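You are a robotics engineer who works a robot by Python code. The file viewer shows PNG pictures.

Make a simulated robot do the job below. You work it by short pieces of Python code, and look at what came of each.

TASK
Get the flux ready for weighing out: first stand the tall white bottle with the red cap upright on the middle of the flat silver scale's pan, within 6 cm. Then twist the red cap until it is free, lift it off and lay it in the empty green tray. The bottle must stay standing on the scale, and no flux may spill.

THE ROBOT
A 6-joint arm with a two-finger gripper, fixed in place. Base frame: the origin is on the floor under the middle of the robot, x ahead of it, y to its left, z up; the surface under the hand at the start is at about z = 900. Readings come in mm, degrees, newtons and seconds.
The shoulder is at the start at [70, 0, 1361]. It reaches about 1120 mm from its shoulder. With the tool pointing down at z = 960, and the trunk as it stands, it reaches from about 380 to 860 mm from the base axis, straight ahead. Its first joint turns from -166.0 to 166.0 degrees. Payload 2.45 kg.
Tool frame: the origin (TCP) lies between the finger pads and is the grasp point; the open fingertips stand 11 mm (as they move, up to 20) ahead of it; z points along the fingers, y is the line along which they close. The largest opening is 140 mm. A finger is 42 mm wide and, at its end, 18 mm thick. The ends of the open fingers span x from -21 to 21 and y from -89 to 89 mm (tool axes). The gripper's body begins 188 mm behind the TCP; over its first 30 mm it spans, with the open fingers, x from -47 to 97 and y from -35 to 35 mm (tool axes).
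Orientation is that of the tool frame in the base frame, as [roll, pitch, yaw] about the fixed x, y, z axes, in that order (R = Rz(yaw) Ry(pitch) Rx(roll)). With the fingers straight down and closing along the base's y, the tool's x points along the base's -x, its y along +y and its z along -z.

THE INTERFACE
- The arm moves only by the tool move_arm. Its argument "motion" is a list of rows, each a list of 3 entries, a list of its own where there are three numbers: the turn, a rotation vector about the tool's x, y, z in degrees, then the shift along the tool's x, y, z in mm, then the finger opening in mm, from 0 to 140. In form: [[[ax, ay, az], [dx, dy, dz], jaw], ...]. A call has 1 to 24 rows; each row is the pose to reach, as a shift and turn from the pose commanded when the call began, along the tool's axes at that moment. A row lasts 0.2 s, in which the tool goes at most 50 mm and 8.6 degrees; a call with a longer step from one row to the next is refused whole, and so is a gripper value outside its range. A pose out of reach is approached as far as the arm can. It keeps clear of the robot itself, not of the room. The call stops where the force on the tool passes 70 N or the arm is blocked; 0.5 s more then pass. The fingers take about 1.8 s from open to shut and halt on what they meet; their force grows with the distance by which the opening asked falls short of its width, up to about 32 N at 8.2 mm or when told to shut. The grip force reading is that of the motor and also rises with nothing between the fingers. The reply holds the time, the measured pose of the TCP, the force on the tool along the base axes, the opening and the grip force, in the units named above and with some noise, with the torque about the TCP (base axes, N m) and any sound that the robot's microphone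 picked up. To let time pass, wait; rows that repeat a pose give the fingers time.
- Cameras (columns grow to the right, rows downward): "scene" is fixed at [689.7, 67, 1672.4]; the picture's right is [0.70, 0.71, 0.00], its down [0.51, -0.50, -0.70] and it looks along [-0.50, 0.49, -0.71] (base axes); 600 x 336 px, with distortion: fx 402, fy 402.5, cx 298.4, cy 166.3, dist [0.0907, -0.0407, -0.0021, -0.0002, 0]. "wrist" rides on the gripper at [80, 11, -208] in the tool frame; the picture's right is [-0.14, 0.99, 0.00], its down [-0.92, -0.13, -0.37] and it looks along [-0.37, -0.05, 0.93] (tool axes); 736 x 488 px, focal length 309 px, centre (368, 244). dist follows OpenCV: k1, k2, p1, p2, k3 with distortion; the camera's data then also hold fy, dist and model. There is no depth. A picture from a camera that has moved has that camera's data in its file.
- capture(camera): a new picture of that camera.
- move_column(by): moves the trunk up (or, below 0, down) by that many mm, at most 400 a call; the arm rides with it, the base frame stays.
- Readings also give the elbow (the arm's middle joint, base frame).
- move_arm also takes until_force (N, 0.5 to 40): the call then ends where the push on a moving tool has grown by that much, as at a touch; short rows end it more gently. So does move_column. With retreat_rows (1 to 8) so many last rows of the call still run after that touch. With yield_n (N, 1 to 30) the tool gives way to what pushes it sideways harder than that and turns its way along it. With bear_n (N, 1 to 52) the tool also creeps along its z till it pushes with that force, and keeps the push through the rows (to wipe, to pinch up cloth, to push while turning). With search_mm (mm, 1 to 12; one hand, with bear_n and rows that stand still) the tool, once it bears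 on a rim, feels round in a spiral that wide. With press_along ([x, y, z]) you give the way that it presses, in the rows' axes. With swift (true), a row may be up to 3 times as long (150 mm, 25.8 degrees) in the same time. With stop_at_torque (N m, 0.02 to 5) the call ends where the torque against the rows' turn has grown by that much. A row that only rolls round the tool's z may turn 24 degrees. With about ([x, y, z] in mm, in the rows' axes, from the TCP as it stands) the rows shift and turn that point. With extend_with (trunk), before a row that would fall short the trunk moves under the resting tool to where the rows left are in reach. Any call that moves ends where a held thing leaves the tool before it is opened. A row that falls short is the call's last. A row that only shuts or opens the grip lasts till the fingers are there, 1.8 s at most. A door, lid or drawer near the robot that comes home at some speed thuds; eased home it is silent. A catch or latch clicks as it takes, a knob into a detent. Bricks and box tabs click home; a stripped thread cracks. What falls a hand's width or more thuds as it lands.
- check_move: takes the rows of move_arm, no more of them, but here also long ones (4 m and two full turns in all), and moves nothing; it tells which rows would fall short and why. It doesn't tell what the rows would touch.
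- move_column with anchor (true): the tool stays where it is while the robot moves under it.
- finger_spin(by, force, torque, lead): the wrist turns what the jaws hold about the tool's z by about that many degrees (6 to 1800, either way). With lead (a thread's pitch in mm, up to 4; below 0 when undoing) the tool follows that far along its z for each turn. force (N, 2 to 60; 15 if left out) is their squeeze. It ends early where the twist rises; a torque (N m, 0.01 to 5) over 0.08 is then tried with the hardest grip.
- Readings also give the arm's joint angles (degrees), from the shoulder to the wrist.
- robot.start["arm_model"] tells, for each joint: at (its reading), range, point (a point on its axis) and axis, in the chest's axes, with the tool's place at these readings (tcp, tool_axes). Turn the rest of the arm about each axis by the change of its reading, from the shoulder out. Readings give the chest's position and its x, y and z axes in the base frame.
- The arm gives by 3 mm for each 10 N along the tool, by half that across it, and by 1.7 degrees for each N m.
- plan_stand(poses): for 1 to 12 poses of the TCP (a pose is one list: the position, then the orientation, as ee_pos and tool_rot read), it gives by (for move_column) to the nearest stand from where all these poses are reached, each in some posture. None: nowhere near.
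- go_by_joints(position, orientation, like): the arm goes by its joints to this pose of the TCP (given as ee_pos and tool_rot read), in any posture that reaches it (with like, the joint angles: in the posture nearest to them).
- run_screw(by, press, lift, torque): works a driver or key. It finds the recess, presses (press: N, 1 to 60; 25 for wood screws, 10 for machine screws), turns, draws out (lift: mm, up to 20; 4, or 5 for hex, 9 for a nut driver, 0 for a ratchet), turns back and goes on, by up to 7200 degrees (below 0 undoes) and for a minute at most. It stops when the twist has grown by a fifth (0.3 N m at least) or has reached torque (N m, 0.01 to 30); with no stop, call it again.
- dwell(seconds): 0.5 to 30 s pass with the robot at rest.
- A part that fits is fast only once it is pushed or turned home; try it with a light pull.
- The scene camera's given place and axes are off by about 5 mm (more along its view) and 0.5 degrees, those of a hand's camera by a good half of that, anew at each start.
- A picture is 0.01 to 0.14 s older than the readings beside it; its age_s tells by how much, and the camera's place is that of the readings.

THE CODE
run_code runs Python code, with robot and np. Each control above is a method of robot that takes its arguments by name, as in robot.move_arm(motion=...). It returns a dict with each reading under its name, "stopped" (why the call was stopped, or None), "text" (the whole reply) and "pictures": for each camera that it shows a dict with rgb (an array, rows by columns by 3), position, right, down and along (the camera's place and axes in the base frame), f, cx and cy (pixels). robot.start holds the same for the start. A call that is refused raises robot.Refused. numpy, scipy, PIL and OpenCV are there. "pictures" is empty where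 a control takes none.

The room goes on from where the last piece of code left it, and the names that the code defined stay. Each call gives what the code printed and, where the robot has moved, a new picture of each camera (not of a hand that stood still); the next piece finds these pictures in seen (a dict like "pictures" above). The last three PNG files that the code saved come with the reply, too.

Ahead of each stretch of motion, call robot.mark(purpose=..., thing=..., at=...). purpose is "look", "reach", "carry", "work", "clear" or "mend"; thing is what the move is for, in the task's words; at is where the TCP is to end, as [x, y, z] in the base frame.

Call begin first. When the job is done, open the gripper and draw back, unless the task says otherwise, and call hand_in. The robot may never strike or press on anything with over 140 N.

Request:
begin()

```text
The code runs in /workdir/runs/start0.
time: 0.0
ee_pos: [12.2, 581.4, 1227.9]
tool_rot: [179.9, 0.0, 180.0]
ft_force: [-0.3, -1.0, 1.0]
ft_torque: [-0.03, 0.0, -0.02]
opening: 140.1
grip_force: 0.0
joint angles: [-95.6, 28.5, 0.0, 91.8, 0.0, 59.7, 95.6]
elbow: [47.0, 230.9, 1707.2]
trunk travel left (down, up): [-171.0, 59.0]
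chest position: [40.3, -0.3, 1361.1]
chest axes: [[1.0, 0.0, 0.0], [0.0, 1.0, 0.0], [0.0, 0.0, 1.0]]
at 0 s; pictures: scene, wrist
```

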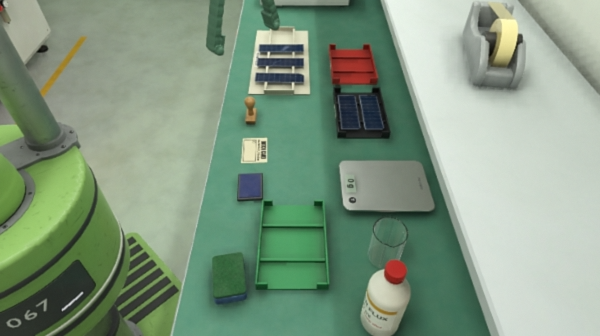

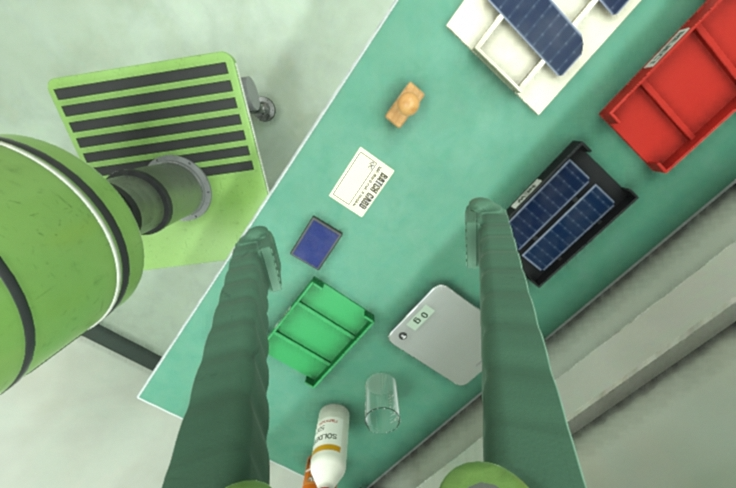

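```python
import cv2, json
from PIL import Image
s=robot.start
for k,v in s.items():
    if k=='pictures':
        for c,p in v.items():
            print(c,{a:(b if a!='rgb' else b.shape) for a,b in p.items()})
    else: print(k,v)
def save(name,rgb,box=None,sc=3):
    im=Image.fromarray(rgb)
    if box: im=im.crop(box)
    im=im.resize((int(im.width*sc),int(im.height*sc)),Image.LANCZOS)
    im.save(name)
save('scene.png',s['pictures']['scene']['rgb'],sc=3)
save('wrist.png',s['pictures']['wrist']['rgb'],sc=2)
```

```text
stopped None
text time: 0.0
ee_pos: [12.2, 581.4, 1227.9]
tool_rot: [179.9, 0.0, 180.0]
ft_force: [-0.3, -1.0, 1.0]
ft_torque: [-0.03, 0.0, -0.02]
opening: 140.1
grip_force: 0.0
joint angles: [-95.6, 28.5, 0.0, 91.8, 0.0, 59.7, 95.6]
elbow: [47.0, 230.9, 1707.2]
trunk travel left (down, up): [-171.0, 59.0]
chest position: [40.3, -0.3, 1361.1]
chest axes: [[1.0, 0.0, 0.0], [0.0, 1.0, 0.0], [0.0, 0.0, 1.0]]
time 0.0
ee_pos [12.2, 581.4, 1227.9]
tool_rot [179.9, 0.0, 180.0]
ft_force [-0.3, -1.0, 1.0]
ft_torque [-0.03, 0.0, -0.02]
opening 140.1
grip_force 0.0
joint angles [-95.6, 28.5, 0.0, 91.8, 0.0, 59.7, 95.6]
elbow [47.0, 230.9, 1707.2]
trunk travel left (down, up) [-171.0, 59.0]
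chest position [40.3, -0.3, 1361.1]
chest axes [[1.0, 0.0, 0.0], [0.0, 1.0, 0.0], [0.0, 0.0, 1.0]]
scene {'position': array([ 689.7,   67. , 1672.4]), 'right': array([0.7041, 0.7101, 0.    ]), 'down': array([ 0.5074, -0.5031, -0.6996]), 'along': array([-0.4968,  0.4926, -0.7145]), 'f': 402.0, 'cx': 298.4, 'cy': 166.3, 'fy': 402.5, 'dist': array([ 0.0907, -0.0407, -0.0021, -0.0002,  0.    ]), 'model': 'radial', 'age_s': 0.071, 'rgb': (336, 600, 3)}
wrist {'position': array([ -67.2,  593.7, 1436.7]), 'right': array([0.1369, 0.9906, 0.001 ]), 'down': array([ 0.9208, -0.1276,  0.3685]), 'along': array([ 0.3652, -0.0495, -0.9296]), 'f': 308.8, 'cx': 368.0, 'cy': 244.0, 'age_s': 0.078, 'rgb': (488, 736, 3)}
arm_model {'at': [-95.64, 28.51, 0.0, 91.76, 0.0, 59.74, 95.64], 'range': [[-164.0, 164.0], [-84.0, 118.0], [0.0, 0.0], [2.0, 147.0], [-164.0, 164.0], [-115.0, 115.0], [-172.0, 172.0]], 'point': [[30.0, 0.0, -175.0], [30.0, 0.0, 0.0], [24.1, 59.3, 109.7], [7.0, 232.6, 346.4], [-5.4, 358.3, 319.1], [-27.5, 582.8, 187.5], [-27.5, 582.8, 117.5]], 'axis': [[0.0, 0.0, -1.0], [-0.9952, -0.0982, 0.0], [0.0, 0.0, 0.0], [-0.9952, -0.0982, 0.0], [-0.0849, 0.8595, -0.504], [-0.9952, -0.0983, 0.0], [0.0, 0.0, -1.0]], 'slides': [False, False, False, False, False, False, False], 'tcp': [-27.5, 582.7, -132.5], 'tool_axes': [[-1.0, 0.0, 0.0], [0.0, 1.0, 0.0], [0.0, 0.0, -1.0]]}
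at 0 s; pictures: scene.png, wrist.png
```

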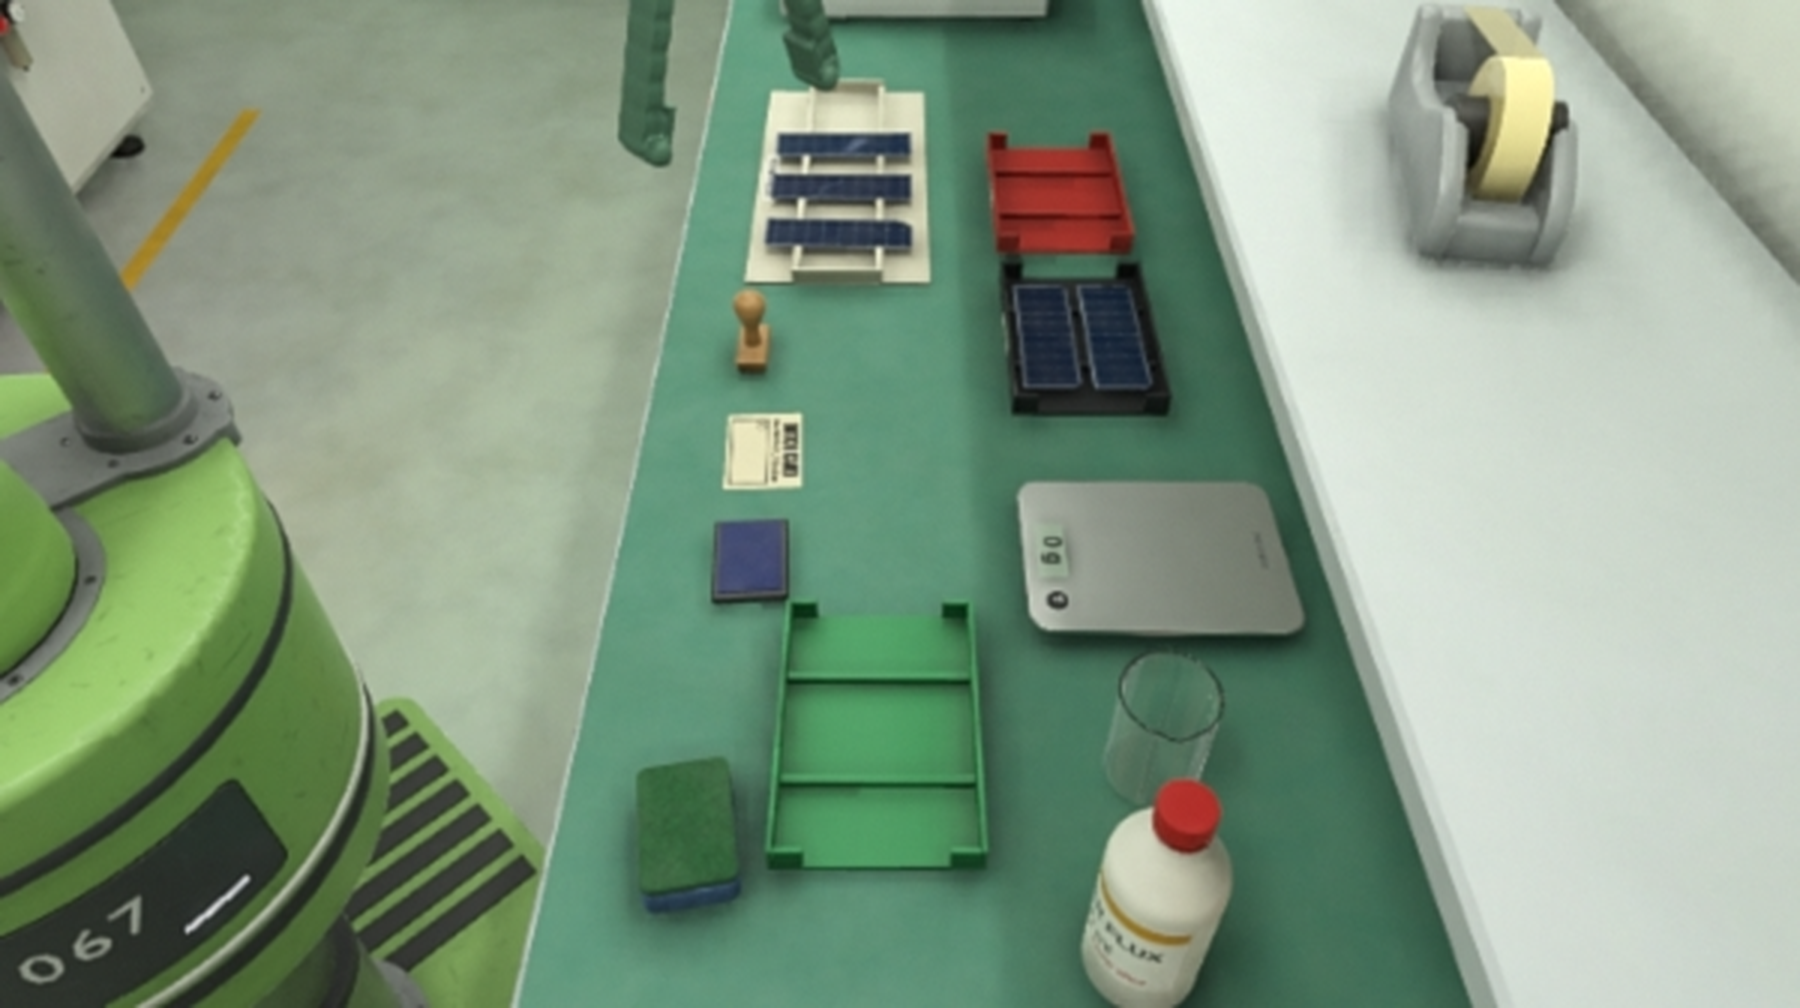

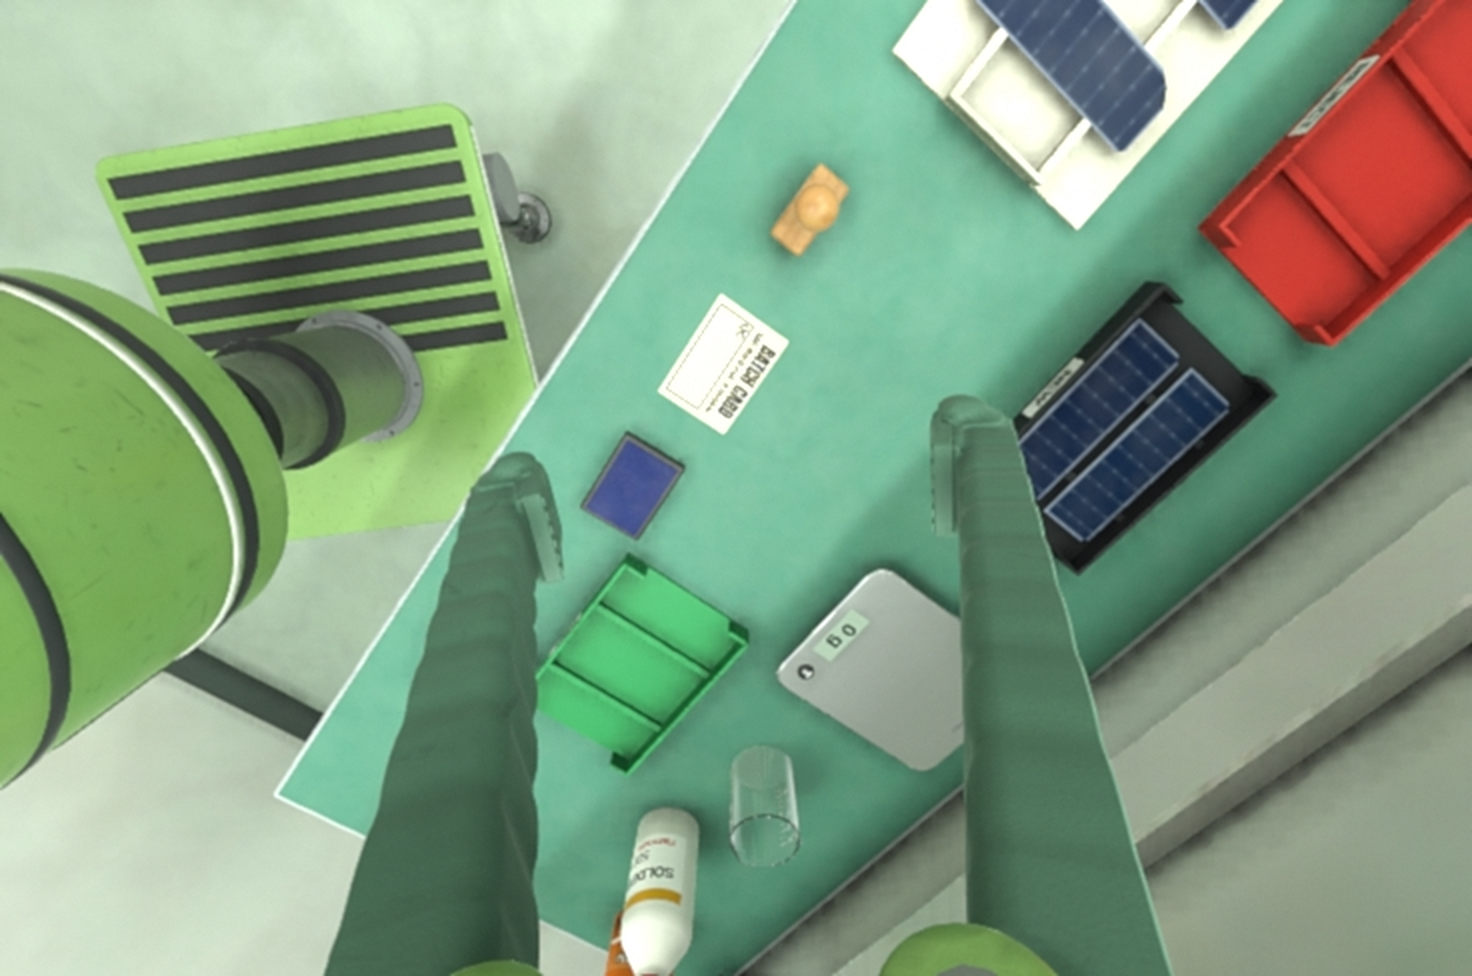

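```python
from scipy.spatial.transform import Rotation as Rot
np.set_printoptions(precision=2,suppress=True)
def cap(cam,n=8):
    ps=[robot.capture(camera=cam) for _ in range(n)]
    p=dict(ps[-1]['pictures'][cam])
    p['rgb']=np.mean([q['pictures'][cam]['rgb'].astype(float) for q in ps],0).round().astype(np.uint8)
    for k in ['position','right','down','along']:
        p[k]=np.mean([q['pictures'][cam][k] for q in ps],0)
    return p
def Kmat(p): return np.array([[p['f'],0,p['cx']],[0,p.get('fy',p['f']),p['cy']],[0,0,1.]])
def ray(p,uv):
    d=p.get('dist',None)
    x=cv2.undistortPoints(np.array([[uv]],float),Kmat(p),None if d is None else np.array(d))[0,0]
    v=x[0]*p['right']+x[1]*p['down']+p['along']
    return np.array(p['position']),v/np.linalg.norm(v)
def onz(p,uv,z):
    o,v=ray(p,uv); return o+v*(z-o[2])/v[2]
def proj(p,P):
    P=np.atleast_2d(np.array(P,float))-p['position']
    C=np.stack([P@p['right'],P@p['down'],P@p['along']],1)
    d=p.get('dist',None)
    return cv2.projectPoints(C,np.zeros(3),np.zeros(3),Kmat(p),None if d is None else np.array(d))[0][:,0]
def tri(*obs):
    A=np.zeros((3,3));b=np.zeros(3);rs=[]
    for p,uv in obs:
        o,v=ray(p,uv);M=np.eye(3)-np.outer(v,v);A+=M;b+=M@o;rs.append((o,M))
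    X=np.linalg.solve(A,b)
    return X,[round(float(np.linalg.norm(M@(X-o))),1) for o,M in rs]
S0=cap('scene');W0=cap('wrist')
print(robot.capture(camera='scene')['text'])
def zoom(name,p,box,sc=8,pts=None,grid=10):
    from PIL import ImageDraw
    im=Image.fromarray(p['rgb']).crop(box)
    im=im.resize((im.width*sc,im.height*sc),Image.BICUBIC)
    d=ImageDraw.Draw(im)
    if grid:
        for u in range((box[0]//grid+1)*grid,box[2],grid):
            x=(u-box[0]+.5)*sc; d.line([x,0,x,8],fill='yellow'); d.text((x+2,8),str(u),fill='yellow')
        for v in range((box[1]//grid+1)*grid,box[3],grid):
            y=(v-box[1]+.5)*sc; d.line([0,y,8,y],fill='yellow'); d.text((10,y-5),str(v),fill='yellow')
    if pts is not None:
        for u,v in pts:
            x=(u-box[0]+.5)*sc;y=(v-box[1]+.5)*sc
            d.ellipse([x-1,y-1,x+1,y+1],fill='magenta')
    im.save(name)
zoom('a.png',S0,(330,205,450,336),8)
zoom('b.png',W0,(280,360,420,488),8)
zoom('c.png',S0,(230,140,450,310),6)
```

```text
taken
at 0 s; pictures: a.png, b.png, c.png
```

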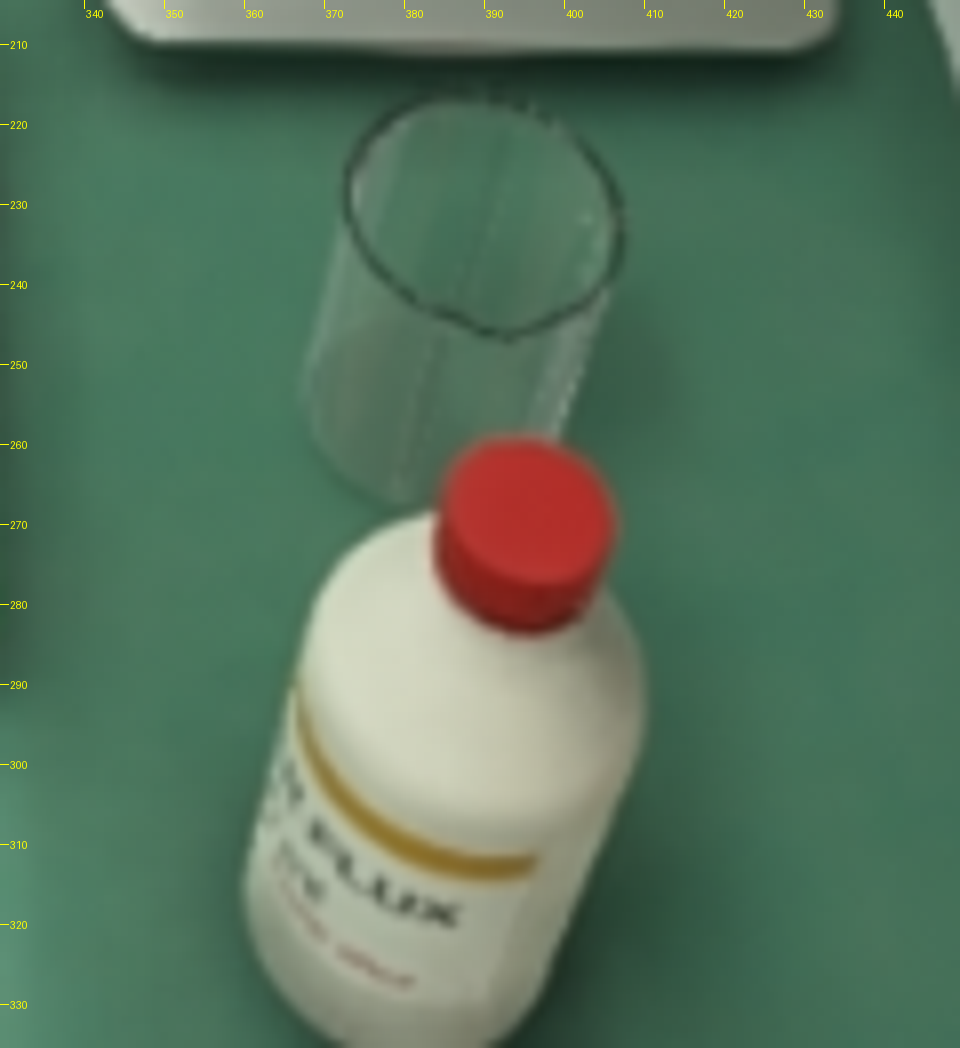

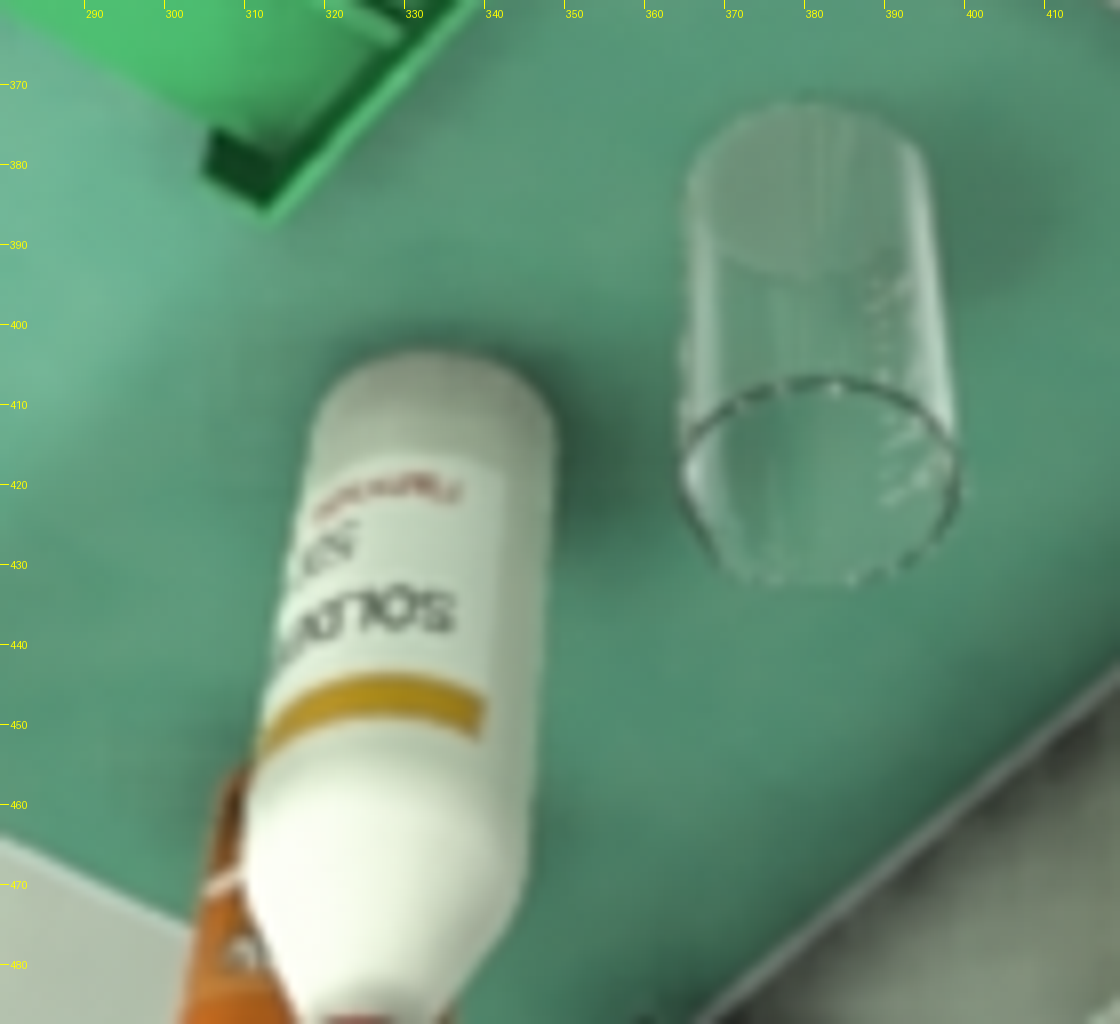

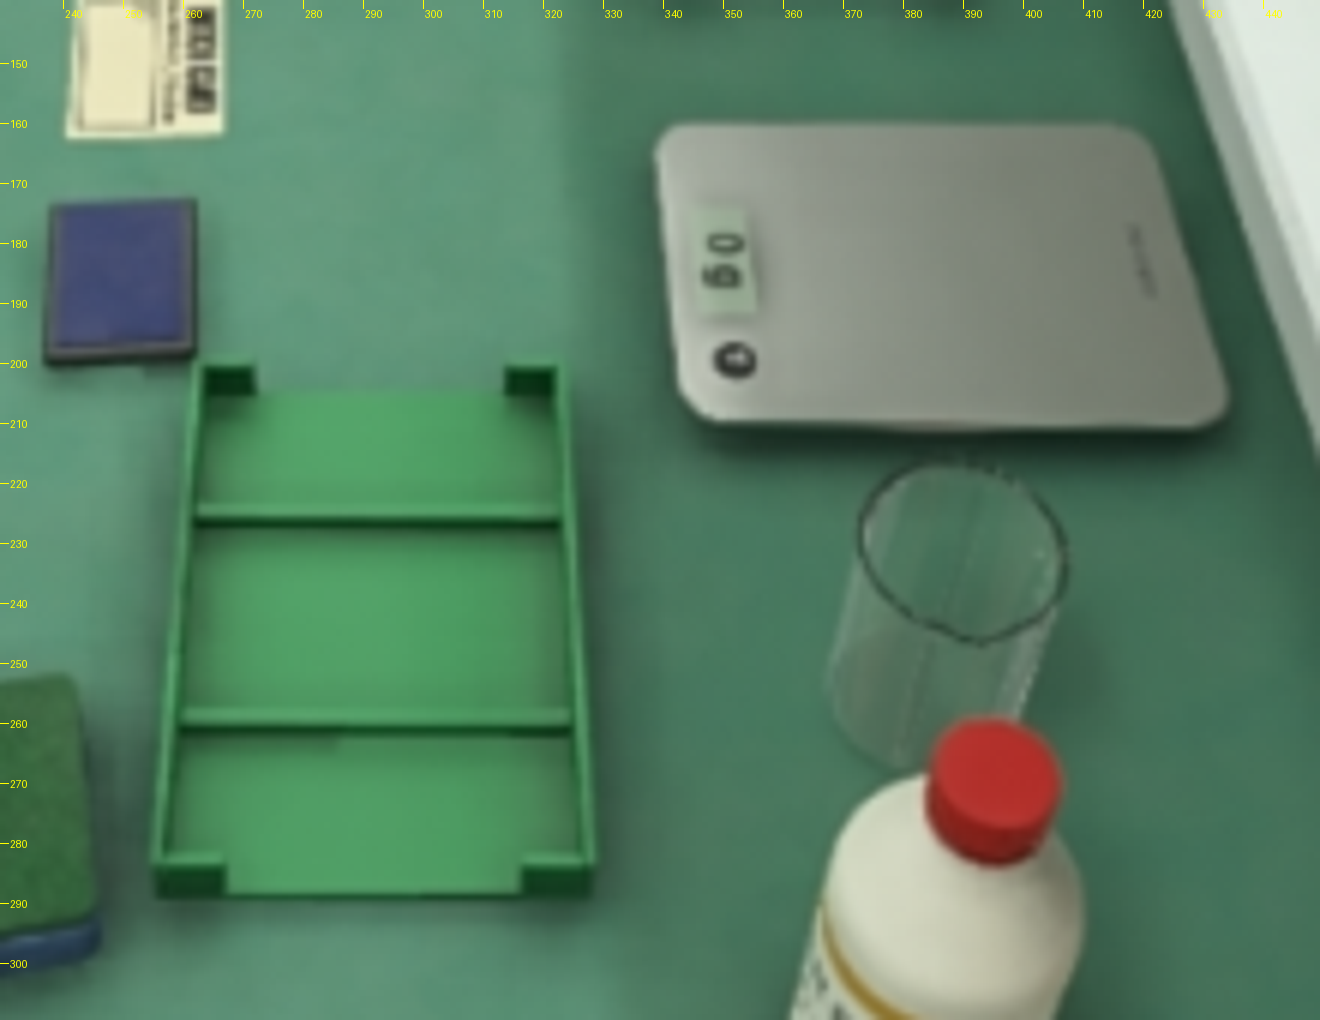

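```python
s3=lambda u,v:((u+.5)/3-.5,(v+.5)/3-.5)
w2=lambda u,v:((u+.5)/2-.5,(v+.5)/2-.5)
prs={'card1':(s3(729,414),w2(722,293)),'card2':(s3(802,413),w2(789,342)),'card3':(s3(802,486),w2(723,434)),'card4':(s3(723,489),w2(658,391)),
'button':(s3(1057,600),w2(806,672)),'sheet1':(s3(746,280),w2(892,49)),'sheet2':(s3(930,282),w2(1078,229)),
'beakerrim':((390,231.5),(382,419.5)),'trayc':((328.5,282.5),(313,387.5)),'trayc2':((323,200.3),w2(749,632)),'stamp':(s3(749,305),w2(818,207))}
for k,(a,b) in prs.items(): print(k,*tri((S0,a),(W0,b)))
print('bottle base',onz(S0,(379.5,319),900),onz(W0,(333.5,414.5),900))
for z in [1060,1080,1100,1120]: print(z,onz(S0,(395.7,268),z), proj(W0,onz(S0,(395.7,268),z)))
for z in [915,920]:
  print('scale',[onz(S0,uv,z) for uv in [(338,160),(420,160),(436,210.5),(343.5,209.5)]])
print('tray',[onz(S0,uv,920) for uv in [(262,200),(323,200.3),(328.5,283),(255,283)]])
# shelf edge
for z in [1100,1150,1200,1250,1300,1350]:
    a=onz(S0,s3(1155,0),z);b=onz(S0,s3(1500,1000),z)
    print(z,a,b,(a[0]+a[1])/2**.5,(b[0]+b[1])/2**.5)
print('table front',onz(S0,s3(728,0),900),onz(S0,s3(515,1000),900))
print('table back',onz(W0,w2(740,975),900),onz(W0,w2(1470,360),900))
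zoom('a.png',W0,(370,150,736,488),4,grid=20)
zoom('b.png',S0,(360,0,600,336),4,grid=20)
```

```text
card1 [-35.4  570.96 903.01] [7.5, 7.5]
card2 [ 11.9  621.62 903.65] [7.2, 7.2]
card3 [ 85.14 555.22 902.82] [6.3, 6.3]
card4 [ 38.34 503.42 901.44] [7.4, 7.4]
button [339.97 603.98 920.94] [5.9, 5.9]
sheet1 [-183.75  716.16  910.19] [7.0, 7.0]
sheet2 [-44.   853.7  912.36] [6.8, 6.8]
beakerrim [480.86 542.65 992.13] [4.5, 4.5]
trayc [447.81 398.21 925.5 ] [4.3, 4.3]
trayc2 [289.21 553.87 915.79] [4.1, 4.1]
stamp [-87.13 646.85 964.65] [8.0, 8.0]
bottle base [558.06 419.29 900.  ] [567.1  423.27 900.  ]
1060 [ 551.54  436.46 1060.  ] [[330.22 482.5 ]]
1080 [ 556.05  424.39 1080.  ] [[322.98 496.47]]
1100 [ 560.57  412.33 1100.  ] [[315.31 511.28]]
1120 [ 565.08  400.26 1120.  ] [[307.16 526.99]]
scale [array([220.96, 680.98, 915.  ]), array([374.11, 834.84, 915.  ]), array([495.32, 716.8 , 915.  ]), array([340.94, 564.14, 915.  ])]
scale [array([224.06, 676.92, 920.  ]), array([376.2 , 829.77, 920.  ]), array([496.6 , 712.51, 920.  ]), array([343.24, 560.85, 920.  ])]
tray [array([185.5 , 442.97, 920.  ]), array([290.06, 547.03, 920.  ]), array([444.85, 395.84, 920.  ]), array([339.74, 290.03, 920.  ])]
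1100 [ -47.45 1192.36 1100.  ] [ 719.02  431.82 1100.  ] 809.5778732835796 813.762839824392
1150 [  16.94 1094.06 1150.  ] [ 716.46  399.95 1150.  ] 785.5989973262316 789.4184007520187
1200 [  81.33  995.76 1200.  ] [ 713.9   368.08 1200.  ] 761.6201213688836 765.0739616796452
1250 [ 145.72  897.46 1250.  ] [ 711.33  336.22 1250.  ] 737.6412454115357 740.7295226072716
1300 [ 210.12  799.16 1300.  ] [ 708.77  304.35 1300.  ] 713.6623694541877 716.3850835348982
1350 [ 274.51  700.85 1350.  ] [ 706.21  272.48 1350.  ] 689.6834934968398 692.0406444625246
table front [-746.72 1144.49  900.  ] [296.46 119.39 900.  ]
table back [848.95 472.48 900.  ] [ 112.33 1209.68  900.  ]
at 0 s; pictures: a.png, b.png
```

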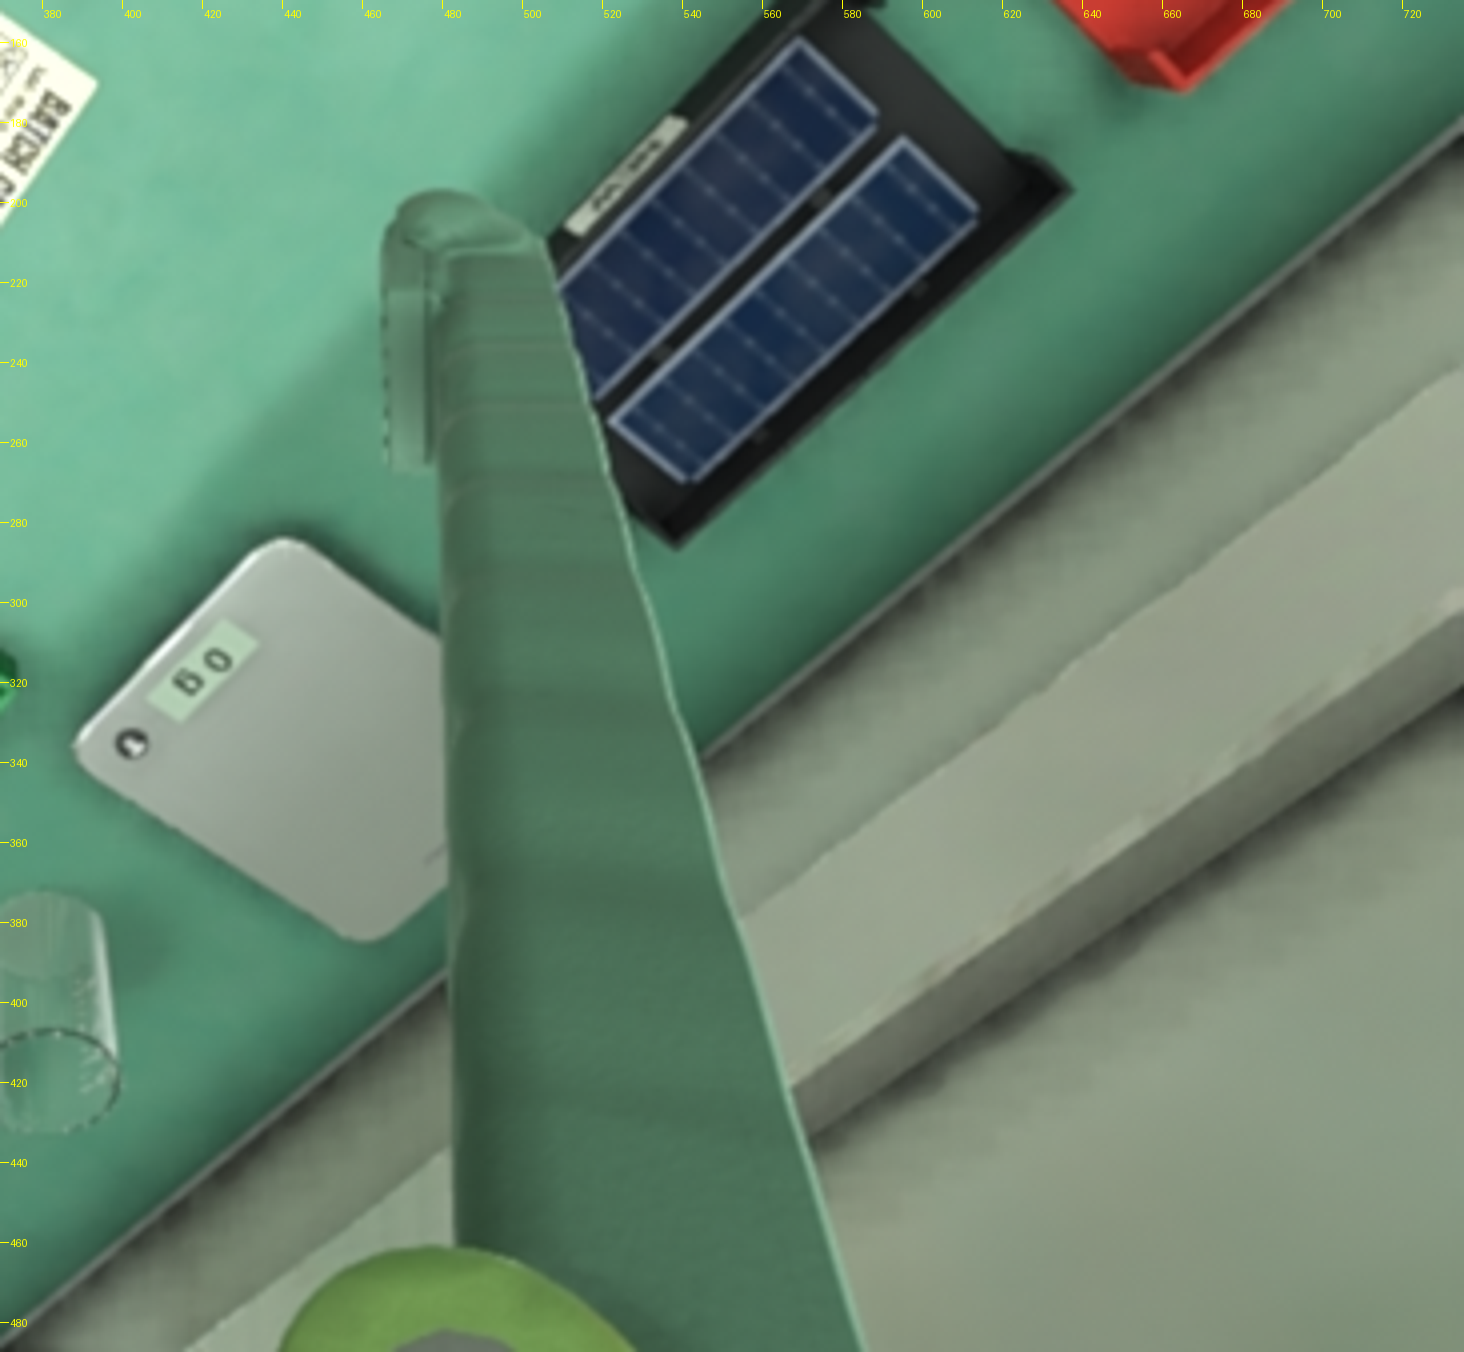

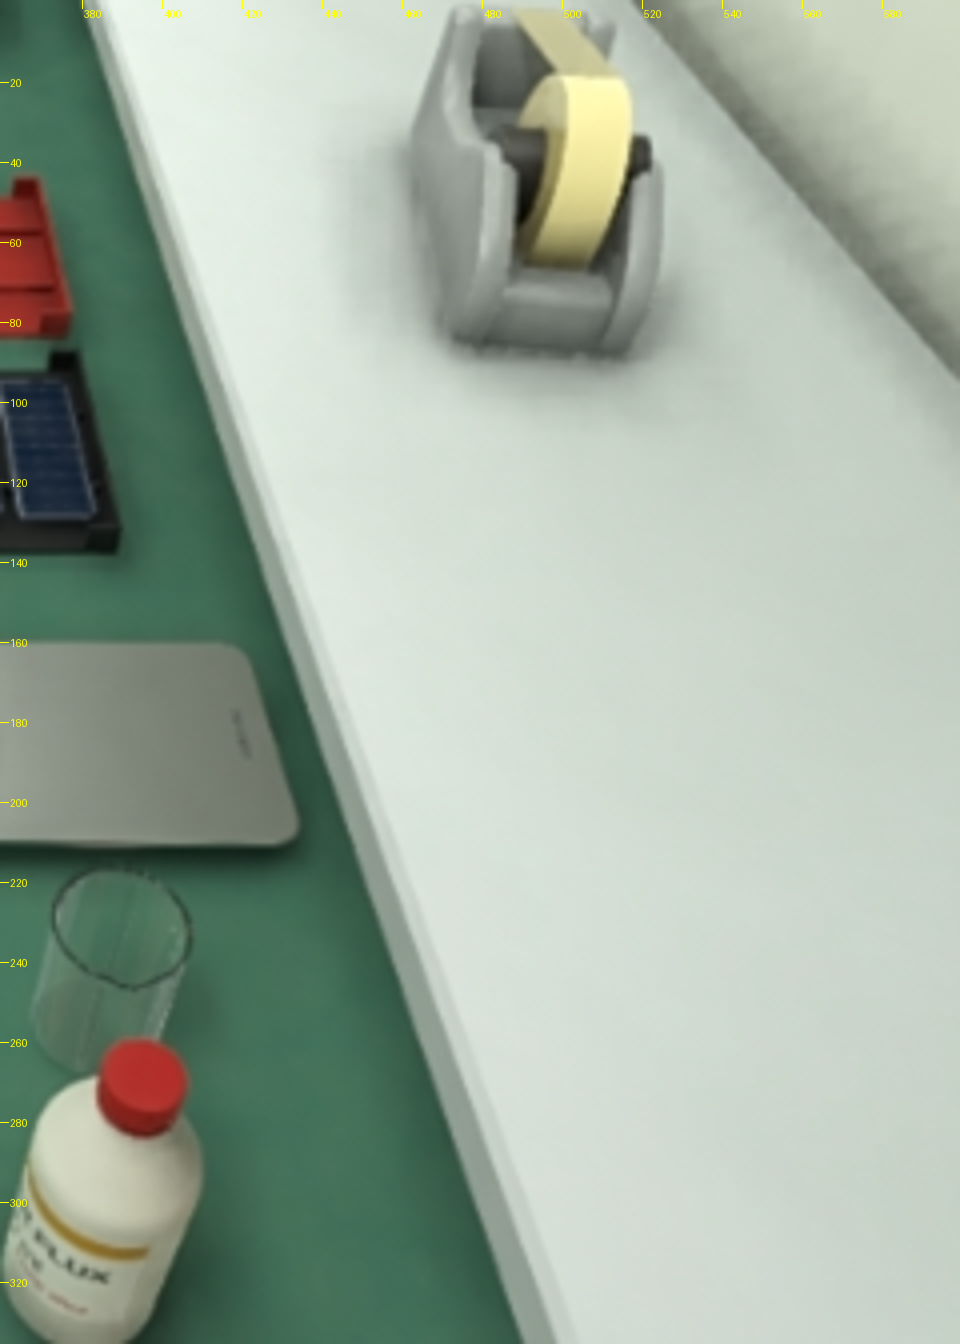

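```python
nv=np.array([1,1,0])/2**.5; tv=np.array([-1,1,0])/2**.5; zv=np.array([0,0,1.])
def B(P): P=np.array(P);return np.array([P@nv,P@tv,P[2]])
def U(n,t,z): return n*nv+t*tv+z*zv
def onn(p,uv,n):
    o,v=ray(p,uv); return o+v*(n-o@nv)/(v@nv)
print('scene cam',B(S0['position']),'wrist',B(W0['position']))
for n in [925,940,960,1000]:
    print(n,B(onn(S0,(517,0),n)),B(onn(S0,(599,94),n)))
for uv in [(735,487),(600,487),(735,320),(735,300),(735,240),(735,180)]:
    print(uv,B(onn(W0,uv,940)),B(onn(W0,uv,690)))
for z in [1300,1350,1380,1400,1450]:
    print(z,'edge top',B(onz(S0,(384.5,0),z)),B(onz(S0,(499,335),z)),'bottom',B(onz(S0,(381,0),z)),B(onz(S0,(491,335),z)))
    print('   disp',B(onz(S0,(473,85),z)),B(onz(S0,(516,87),z)))
print('shadow',B(onz(S0,s3(945,50),900)),B(onz(S0,s3(975,500),900)),B(onz(S0,s3(995,950),900)))
print('scale',[B(onz(S0,uv,920)) for uv in [(338,160),(420,160),(436,210.5),(343.5,209.5)]])
print('bottle',B([558,420,900]),'beaker',B([481,543,992]))
print('tray',[B(onz(S0,uv,920)) for uv in [(262,200),(323,200.3),(328.5,283),(255,283)]])
print('fingers in scene',proj(S0,[[12.2,581.4-79,1217],[12.2,581.4+79,1217]]))
print('fingers in wrist',proj(W0,[[12.2,581.4-79,1217],[12.2,581.4+79,1217],[12.2,581.4-70,1228],[12.2,581.4+70,1228]]))
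zoom('a.png',S0,(190,0,300,70),10,pts=proj(S0,[[12.2,581.4-79,1217],[12.2,581.4+79,1217],[12.2,581.4-70,1228],[12.2,581.4+70,1228]]))
zoom('b.png',W0,(210,180,530,320),5,pts=proj(W0,[[12.2,581.4-79,1217],[12.2,581.4+79,1217],[12.2,581.4-70,1228],[12.2,581.4+70,1228]]))
```

```text
scene cam [ 535.07 -440.32 1672.4 ] wrist [ 372.29  467.33 1436.7 ]
925 [ 925.    296.69 1347.27] [ 925.      8.62 1349.26]
940 [ 940.    325.04 1334.77] [ 940.     25.89 1336.83]
960 [ 960.    362.84 1318.09] [ 960.     48.92 1320.26]
1000 [1000.    438.44 1284.74] [1000.     94.97 1287.11]
(735, 487) [ 940.    411.27 1211.88] [ 690.    435.96 1310.88]
(600, 487) [ 940.    277.24 1149.66] [ 690.    360.95 1276.07]
(735, 320) [ 940.    572.18 1073.33] [ 690.    526.01 1233.35]
(735, 300) [ 940.    596.6  1052.31] [ 690.    539.67 1221.58]
(735, 240) [940.   678.99 981.37] [ 690.    585.78 1181.88]
(735, 180) [940.   778.41 895.76] [ 690.    641.42 1133.97]
1300 edge top [ 713.1   414.93 1300.  ] [ 715.16 -287.77 1300.  ] bottom [ 705.78  415.12 1300.  ] [ 708.08 -287.94 1300.  ]
   disp [ 808.38  104.46 1300.  ] [ 871.55   97.73 1300.  ]
1350 edge top [ 689.19  300.1  1350.  ] [ 690.98 -308.25 1350.  ] bottom [ 682.86  300.26 1350.  ] [ 684.85 -308.4  1350.  ]
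   disp [ 771.69   31.32 1350.  ] [ 826.37   25.49 1350.  ]
1380 edge top [ 674.85  231.21 1380.  ] [ 676.47 -320.54 1380.  ] bottom [ 669.11  231.35 1380.  ] [ 670.92 -320.67 1380.  ]
   disp [ 749.67  -12.57 1380.  ] [ 799.27  -17.85 1380.  ]
1400 edge top [ 665.29  185.28 1400.  ] [ 666.8  -328.73 1400.  ] bottom [ 659.94  185.41 1400.  ] [ 661.62 -328.85 1400.  ]
   disp [ 734.99  -41.83 1400.  ] [ 781.2   -46.75 1400.  ]
1450 edge top [ 641.39   70.45 1450.  ] [ 642.62 -349.21 1450.  ] bottom [ 637.02   70.55 1450.  ] [ 638.39 -349.31 1450.  ]
   disp [ 698.29 -114.97 1450.  ] [ 736.02 -118.99 1450.  ]
shadow [ 595.65 1184.7   900.  ] [602.46 316.15 900.  ] [597.99 -93.98 900.  ]
scale [array([637.09, 320.23, 920.  ]), array([852.75, 320.72, 920.  ]), array([854.97, 152.67, 920.  ]), array([639.29, 153.87, 920.  ])]
bottle [691.55 -97.58 900.  ] beaker [724.08  43.84 992.  ]
tray [array([444.39, 182.06, 920.  ]), array([591.91, 181.71, 920.  ]), array([594.46, -34.65, 920.  ]), array([445.31, -35.15, 920.  ])]
fingers in scene [[220.55  52.81]
 [274.67  28.08]]
fingers in wrist [[264.36 248.94]
 [471.04 222.03]
 [271.63 253.12]
 [463.13 228.35]]
at 0 s; pictures: a.png, b.png
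```

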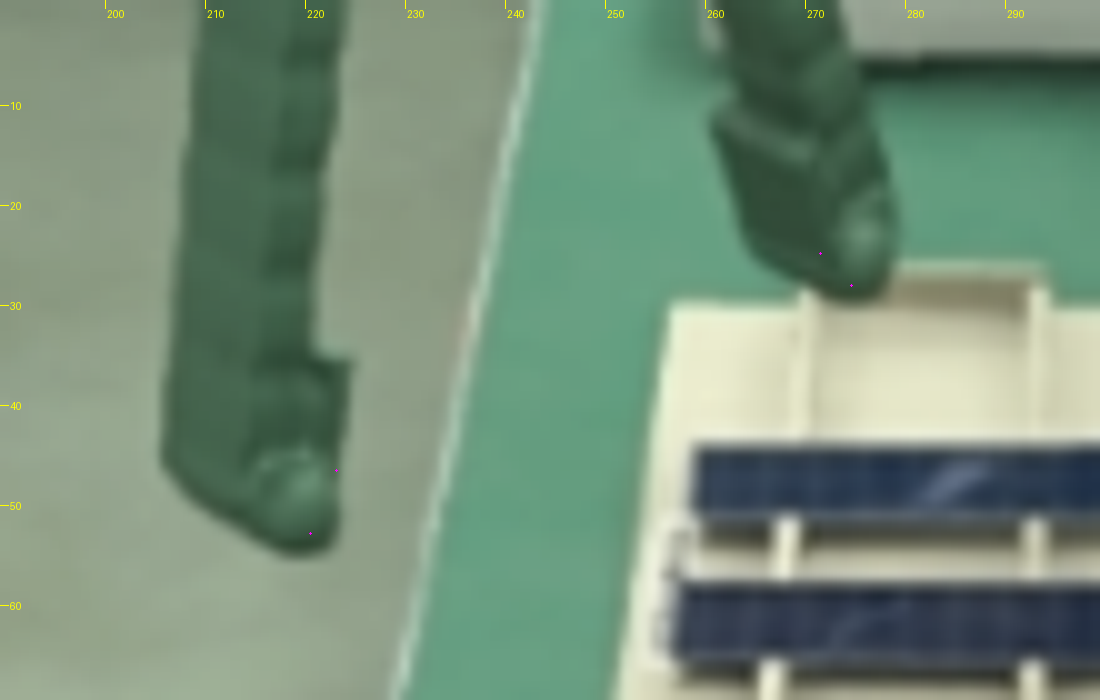

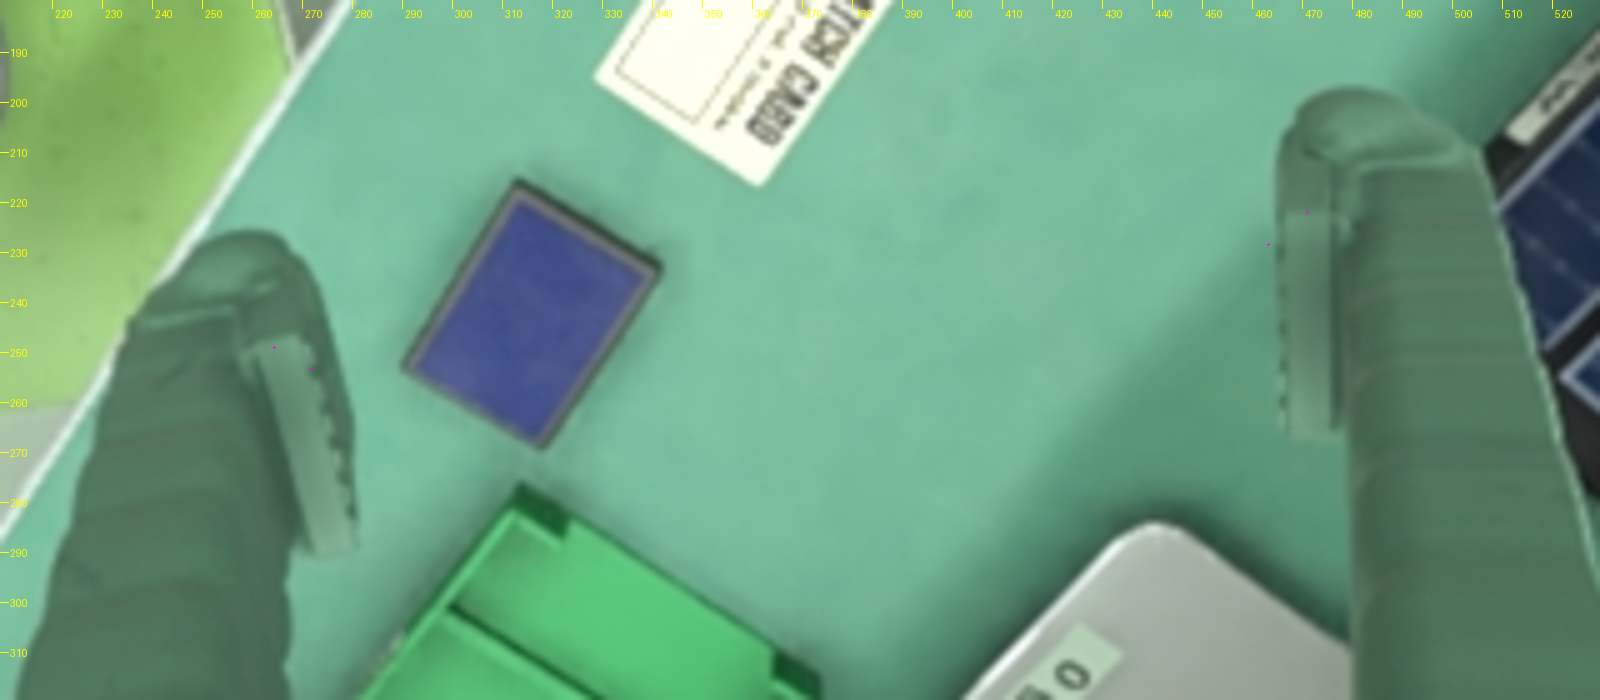

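```python
am=robot.start['arm_model']
AT=np.array(am['at']);PT=np.array(am['point']);AX=np.array(am['axis']);RG=np.array(am['range'])
chest=np.array(robot.start['chest position'])
def fk(q,ch=None,full=False):
    ch=chest if ch is None else ch
    R=np.eye(3);t=np.zeros(3);pts=[]
    for i in range(7):
        pts.append(R@PT[i]+t+ch)
        if i==2: continue
        a=AX[i]/np.linalg.norm(AX[i])
        Ri=Rot.from_rotvec(a*np.radians(q[i]-AT[i])).as_matrix()
        t=R@(PT[i]-Ri@PT[i])+t;R=R@Ri
    P=R@np.array(am['tcp'])+t+ch;Rt=R@np.array(am['tool_axes']).T
    return (P,Rt,np.array(pts)) if full else (P,Rt)
from scipy.optimize import least_squares
idx=[0,1,3,4,5,6]
def ik(P,R,q0,ch=None):
    def f(x):
        q=np.zeros(7);q[idx]=x;p,r=fk(q,ch)
        return np.r_[p-P,300*Rot.from_matrix(r@R.T).as_rotvec()]
    s=least_squares(f,np.clip(np.array(q0,float)[idx],RG[idx,0]+.1,RG[idx,1]-.1),bounds=(RG[idx,0],RG[idx,1]))
    q=np.zeros(7);q[idx]=s.x;return q,np.linalg.norm(s.fun)
def Rt(phi,th):
    a=np.radians(45+phi);th=np.radians(th)
    h=np.array([np.cos(a),np.sin(a),0]);z=h*np.cos(th)-zv*np.sin(th);y=np.cross(zv,h);x=np.cross(y,z)
    return np.stack([x,y,z],1)
def rpy(R): return Rot.from_matrix(R).as_euler('xyz',degrees=True)
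def Rm(e): return Rot.from_euler('xyz',e,degrees=True).as_matrix()
def dshelf(P):
    n,t,z=B(P); return np.hypot(max(688-n,0),max(1310-z,z-1345,0))
def clear(q,ch=None):
    P,R,pts=fk(q,ch,True)
    seg=lambda a,b:min(dshelf(a+(b-a)*s) for s in np.linspace(0,1,15))
    return np.array([seg(P-188*R[:,2],P-250*R[:,2]),seg(P-250*R[:,2],pts[5]),seg(pts[5],pts[4])])
for th in [30,35,40]:
    print('th',th)
    q=np.array([-45,40,0,110,0,-35,0.])
    qq,e=ik(U(692,-98,1078),Rt(-5,th),q);print(' pick',qq,round(e,2),clear(qq))
    for phi in [-60,-45,-30,0,22,45,60,70]:
        qq,e=ik(U(744,237,1098),Rt(phi,th),q);print(' ',phi,qq,round(e,2),clear(qq))
    for phi in [-75,-60,-45,-30,0,45,60,75,90]:
        qq,e=ik(U(519,73,930),Rt(phi,th),q);print('  tray',phi,qq,round(e,2),fk(qq,None,True)[2][5])
```

```text
th 30
 pick [-41.29  45.88   0.   134.04   1.29 -59.9   -0.01] 0.0 [209.93 237.19 272.2 ]
  -60 [-88.46  76.84   0.    43.4  122.35 -85.55 -57.43] 0.0 [101.49  96.42  97.5 ]
  -45 [-89.09  64.99   0.    69.91 111.69 -68.73 -49.47] 0.0 [128.8  130.37 149.24]
  -30 [-88.11  57.38   0.    88.07  95.27 -56.32 -40.7 ] 0.0 [145.43 157.67 191.16]
  0 [-79.52  48.67   0.   111.54  44.35 -44.59 -15.87] 0.0 [159.16 182.57 227.16]
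  22 [-67.73  46.84   0.   117.31   0.9  -44.14  -0.29] 0.0 [151.46 168.88 207.6 ]
  45 [-55.35  48.67   0.   111.52 -44.51 -44.61  15.91] 0.0 [128.8  130.37 149.37]
  60 [-49.83  52.08   0.   101.81 -72.51 -48.18  28.99] 0.0 [101.49  96.51  97.44]
  70 [-47.53  55.4    0.    93.07 -88.47 -53.14  37.13] 0.0 [88.85 64.93 60.57]
  tray -75 [-89.47  72.72   0.    90.61 126.19 -69.1  -15.51] 0.0 [  75.42  557.26 1090.  ]
  tray -60 [-92.63  69.93   0.   103.03 111.29 -62.35  -7.58] 0.0 [  47.71  490.43 1090.  ]
  tray -45 [-94.37  68.59   0.   114.64  92.51 -59.81   3.72] 0.0 [  38.24  418.71 1090.  ]
  tray -30 [-93.73  69.08   0.   125.03  71.39 -63.66  15.47] 0.0 [  47.66  346.98 1090.  ]
  tray 0 [-77.61  75.08   0.   139.33  27.82 -89.98  17.72] 0.0 [ 119.34  222.72 1090.  ]
  tray 45 [-30.06  71.42   0.   133.29 -51.18 -74.15 -22.09] 0.0 [ 315.27  141.48 1090.  ]
  tray 60 [-25.51  69.02   0.   124.66 -72.3  -63.34 -15.08] 0.0 [ 387.   150.9 1090. ]
  tray 75 [-24.99  68.61   0.   114.2  -93.39 -59.78  -3.24] 0.0 [ 453.85  178.56 1090.  ]
  tray 90 [ -26.8    70.02    0.    102.55 -112.03  -62.55    7.96] 0.0 [ 511.26  222.58 1090.  ]
th 35
 pick [-41.24  42.46   0.   132.78   1.32 -50.24  -0.14] 0.0 [194.27 218.76 260.39]
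  -60 [-87.37  73.68   0.    46.44 126.13 -82.18 -58.53] 0.0 [82.82 77.59 80.2 ]
  -45 [-87.85  62.7    0.    70.69 115.8  -65.39 -53.01] 0.0 [111.24 112.22 132.38]
  -30 [-86.8   55.32   0.    87.83 100.15 -52.23 -46.12] 0.0 [129.65 139.4  173.31]
  0 [-78.58  46.56   0.   110.02  48.69 -37.1  -21.38] 0.0 [143.02 163.84 208.08]
  22 [-67.7   44.64   0.   115.44   1.01 -35.08  -0.42] 0.0 [135.58 150.43 189.23]
  45 [-56.29  46.57   0.   110.01 -48.85 -37.13  21.43] 0.0 [111.24 112.22 132.51]
  60 [-51.07  50.05   0.   100.84 -77.87 -42.62  35.5 ] 0.0 [82.82 77.67 80.36]
  70 [-48.84  53.37   0.    92.56 -93.6  -48.65  43.05] 0.0 [70.03 44.14 44.14]
  tray -75 [-88.11  69.32   0.    94.24 126.39 -63.84 -16.15] 0.0 [  88.41  549.76 1113.54]
  tray -60 [-90.95  66.65   0.   105.95 110.67 -57.33  -8.46] 0.0 [  62.2   486.55 1113.54]
  tray -45 [-92.33  65.25   0.   117.01  90.74 -54.94   2.76] 0.0 [  53.24  418.71 1113.54]
  tray -30 [-91.33  65.5    0.   126.98  68.54 -58.79  14.2 ] 0.0 [  62.15  350.86 1113.54]
  tray 0 [-75.69  70.38   0.   140.74  24.93 -82.7   15.41] 0.0 [ 129.95  233.32 1113.54]
  tray 45 [-32.62  67.38   0.   134.92 -47.78 -68.69 -20.06] 0.0 [ 315.27  156.48 1113.54]
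  tray 60 [-27.9   65.45   0.   126.62 -69.49 -58.48 -13.83] 0.0 [ 383.12  165.38 1113.54]
  tray 75 [-27.02  65.28   0.   116.6  -91.67 -54.91  -2.29] 0.0 [ 446.35  191.55 1113.54]
  tray 90 [ -28.47   66.73    0.    105.51 -111.44  -57.52    8.83] 0.0 [ 500.65  233.18 1113.54]
th 40
 pick [-41.18  39.65   0.   130.86   1.4  -40.5   -0.31] 0.0 [178.35 199.93 241.63]
  -60 [-86.11  70.85   0.    48.93 130.02 -78.98 -60.19] 0.0 [64.9  60.4  66.78]
  -45 [-86.45  60.71   0.    71.07 120.35 -62.38 -57.15] 0.0 [ 93.79  94.55 117.43]
  -30 [-85.34  53.61   0.    87.11 106.04 -48.64 -52.59] 0.0 [113.3  121.24 156.37]
  0 [-77.57  44.97   0.   107.88  55.74 -29.93 -29.51] 0.0 [126.71 144.9  189.24]
  22 [-67.68  43.01   0.   112.92   1.2  -25.92  -0.64] 0.0 [119.61 131.95 171.44]
  45 [-57.3   44.98   0.   107.87 -55.9  -29.98  29.56] 0.0 [ 93.79  94.55 117.58]
  60 [-52.44  48.45   0.    99.31 -85.22 -37.61  43.96] 0.0 [64.9  60.46 66.95]
  70 [ -50.29   51.71    0.     91.55 -100.01  -44.69   50.26] 0.0 [52.18 28.27 28.64]
  tray -75 [-86.53  66.09   0.    97.63 126.58 -58.59 -17.09] 0.0 [ 103.13  541.26 1135.69]
  tray -60 [-89.01  63.54   0.   108.58 110.09 -52.32  -9.68] 0.0 [  78.61  482.15 1135.69]
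  tray -45 [-90.01  62.09   0.   119.01  89.09 -50.01   1.42] 0.0 [  70.24  418.71 1135.69]
  tray -30 [-88.67  62.07   0.   128.44  65.9  -53.64  12.53] 0.0 [  78.56  355.26 1135.69]
  tray 0 [-73.74  65.72   0.   141.46  22.46 -74.63  13.16] 0.0 [ 141.96  245.34 1135.69]
  tray 45 [-35.35  63.44   0.   135.96 -44.7  -62.66 -17.76] 0.0 [ 315.27  173.47 1135.69]
  tray 60 [-30.55  62.03   0.   128.1  -66.87 -53.36 -12.19] 0.0 [ 378.72  181.8  1135.69]
  tray 75 [-29.33  62.12   0.   118.62 -90.06 -49.98  -0.96] 0.0 [ 437.85  206.26 1135.69]
  tray 90 [ -30.4    63.62    0.    108.17 -110.9   -52.5    10.04] 0.0 [ 488.63  245.2  1135.69]
at 0 s; pictures: none, as the robot has not moved
```

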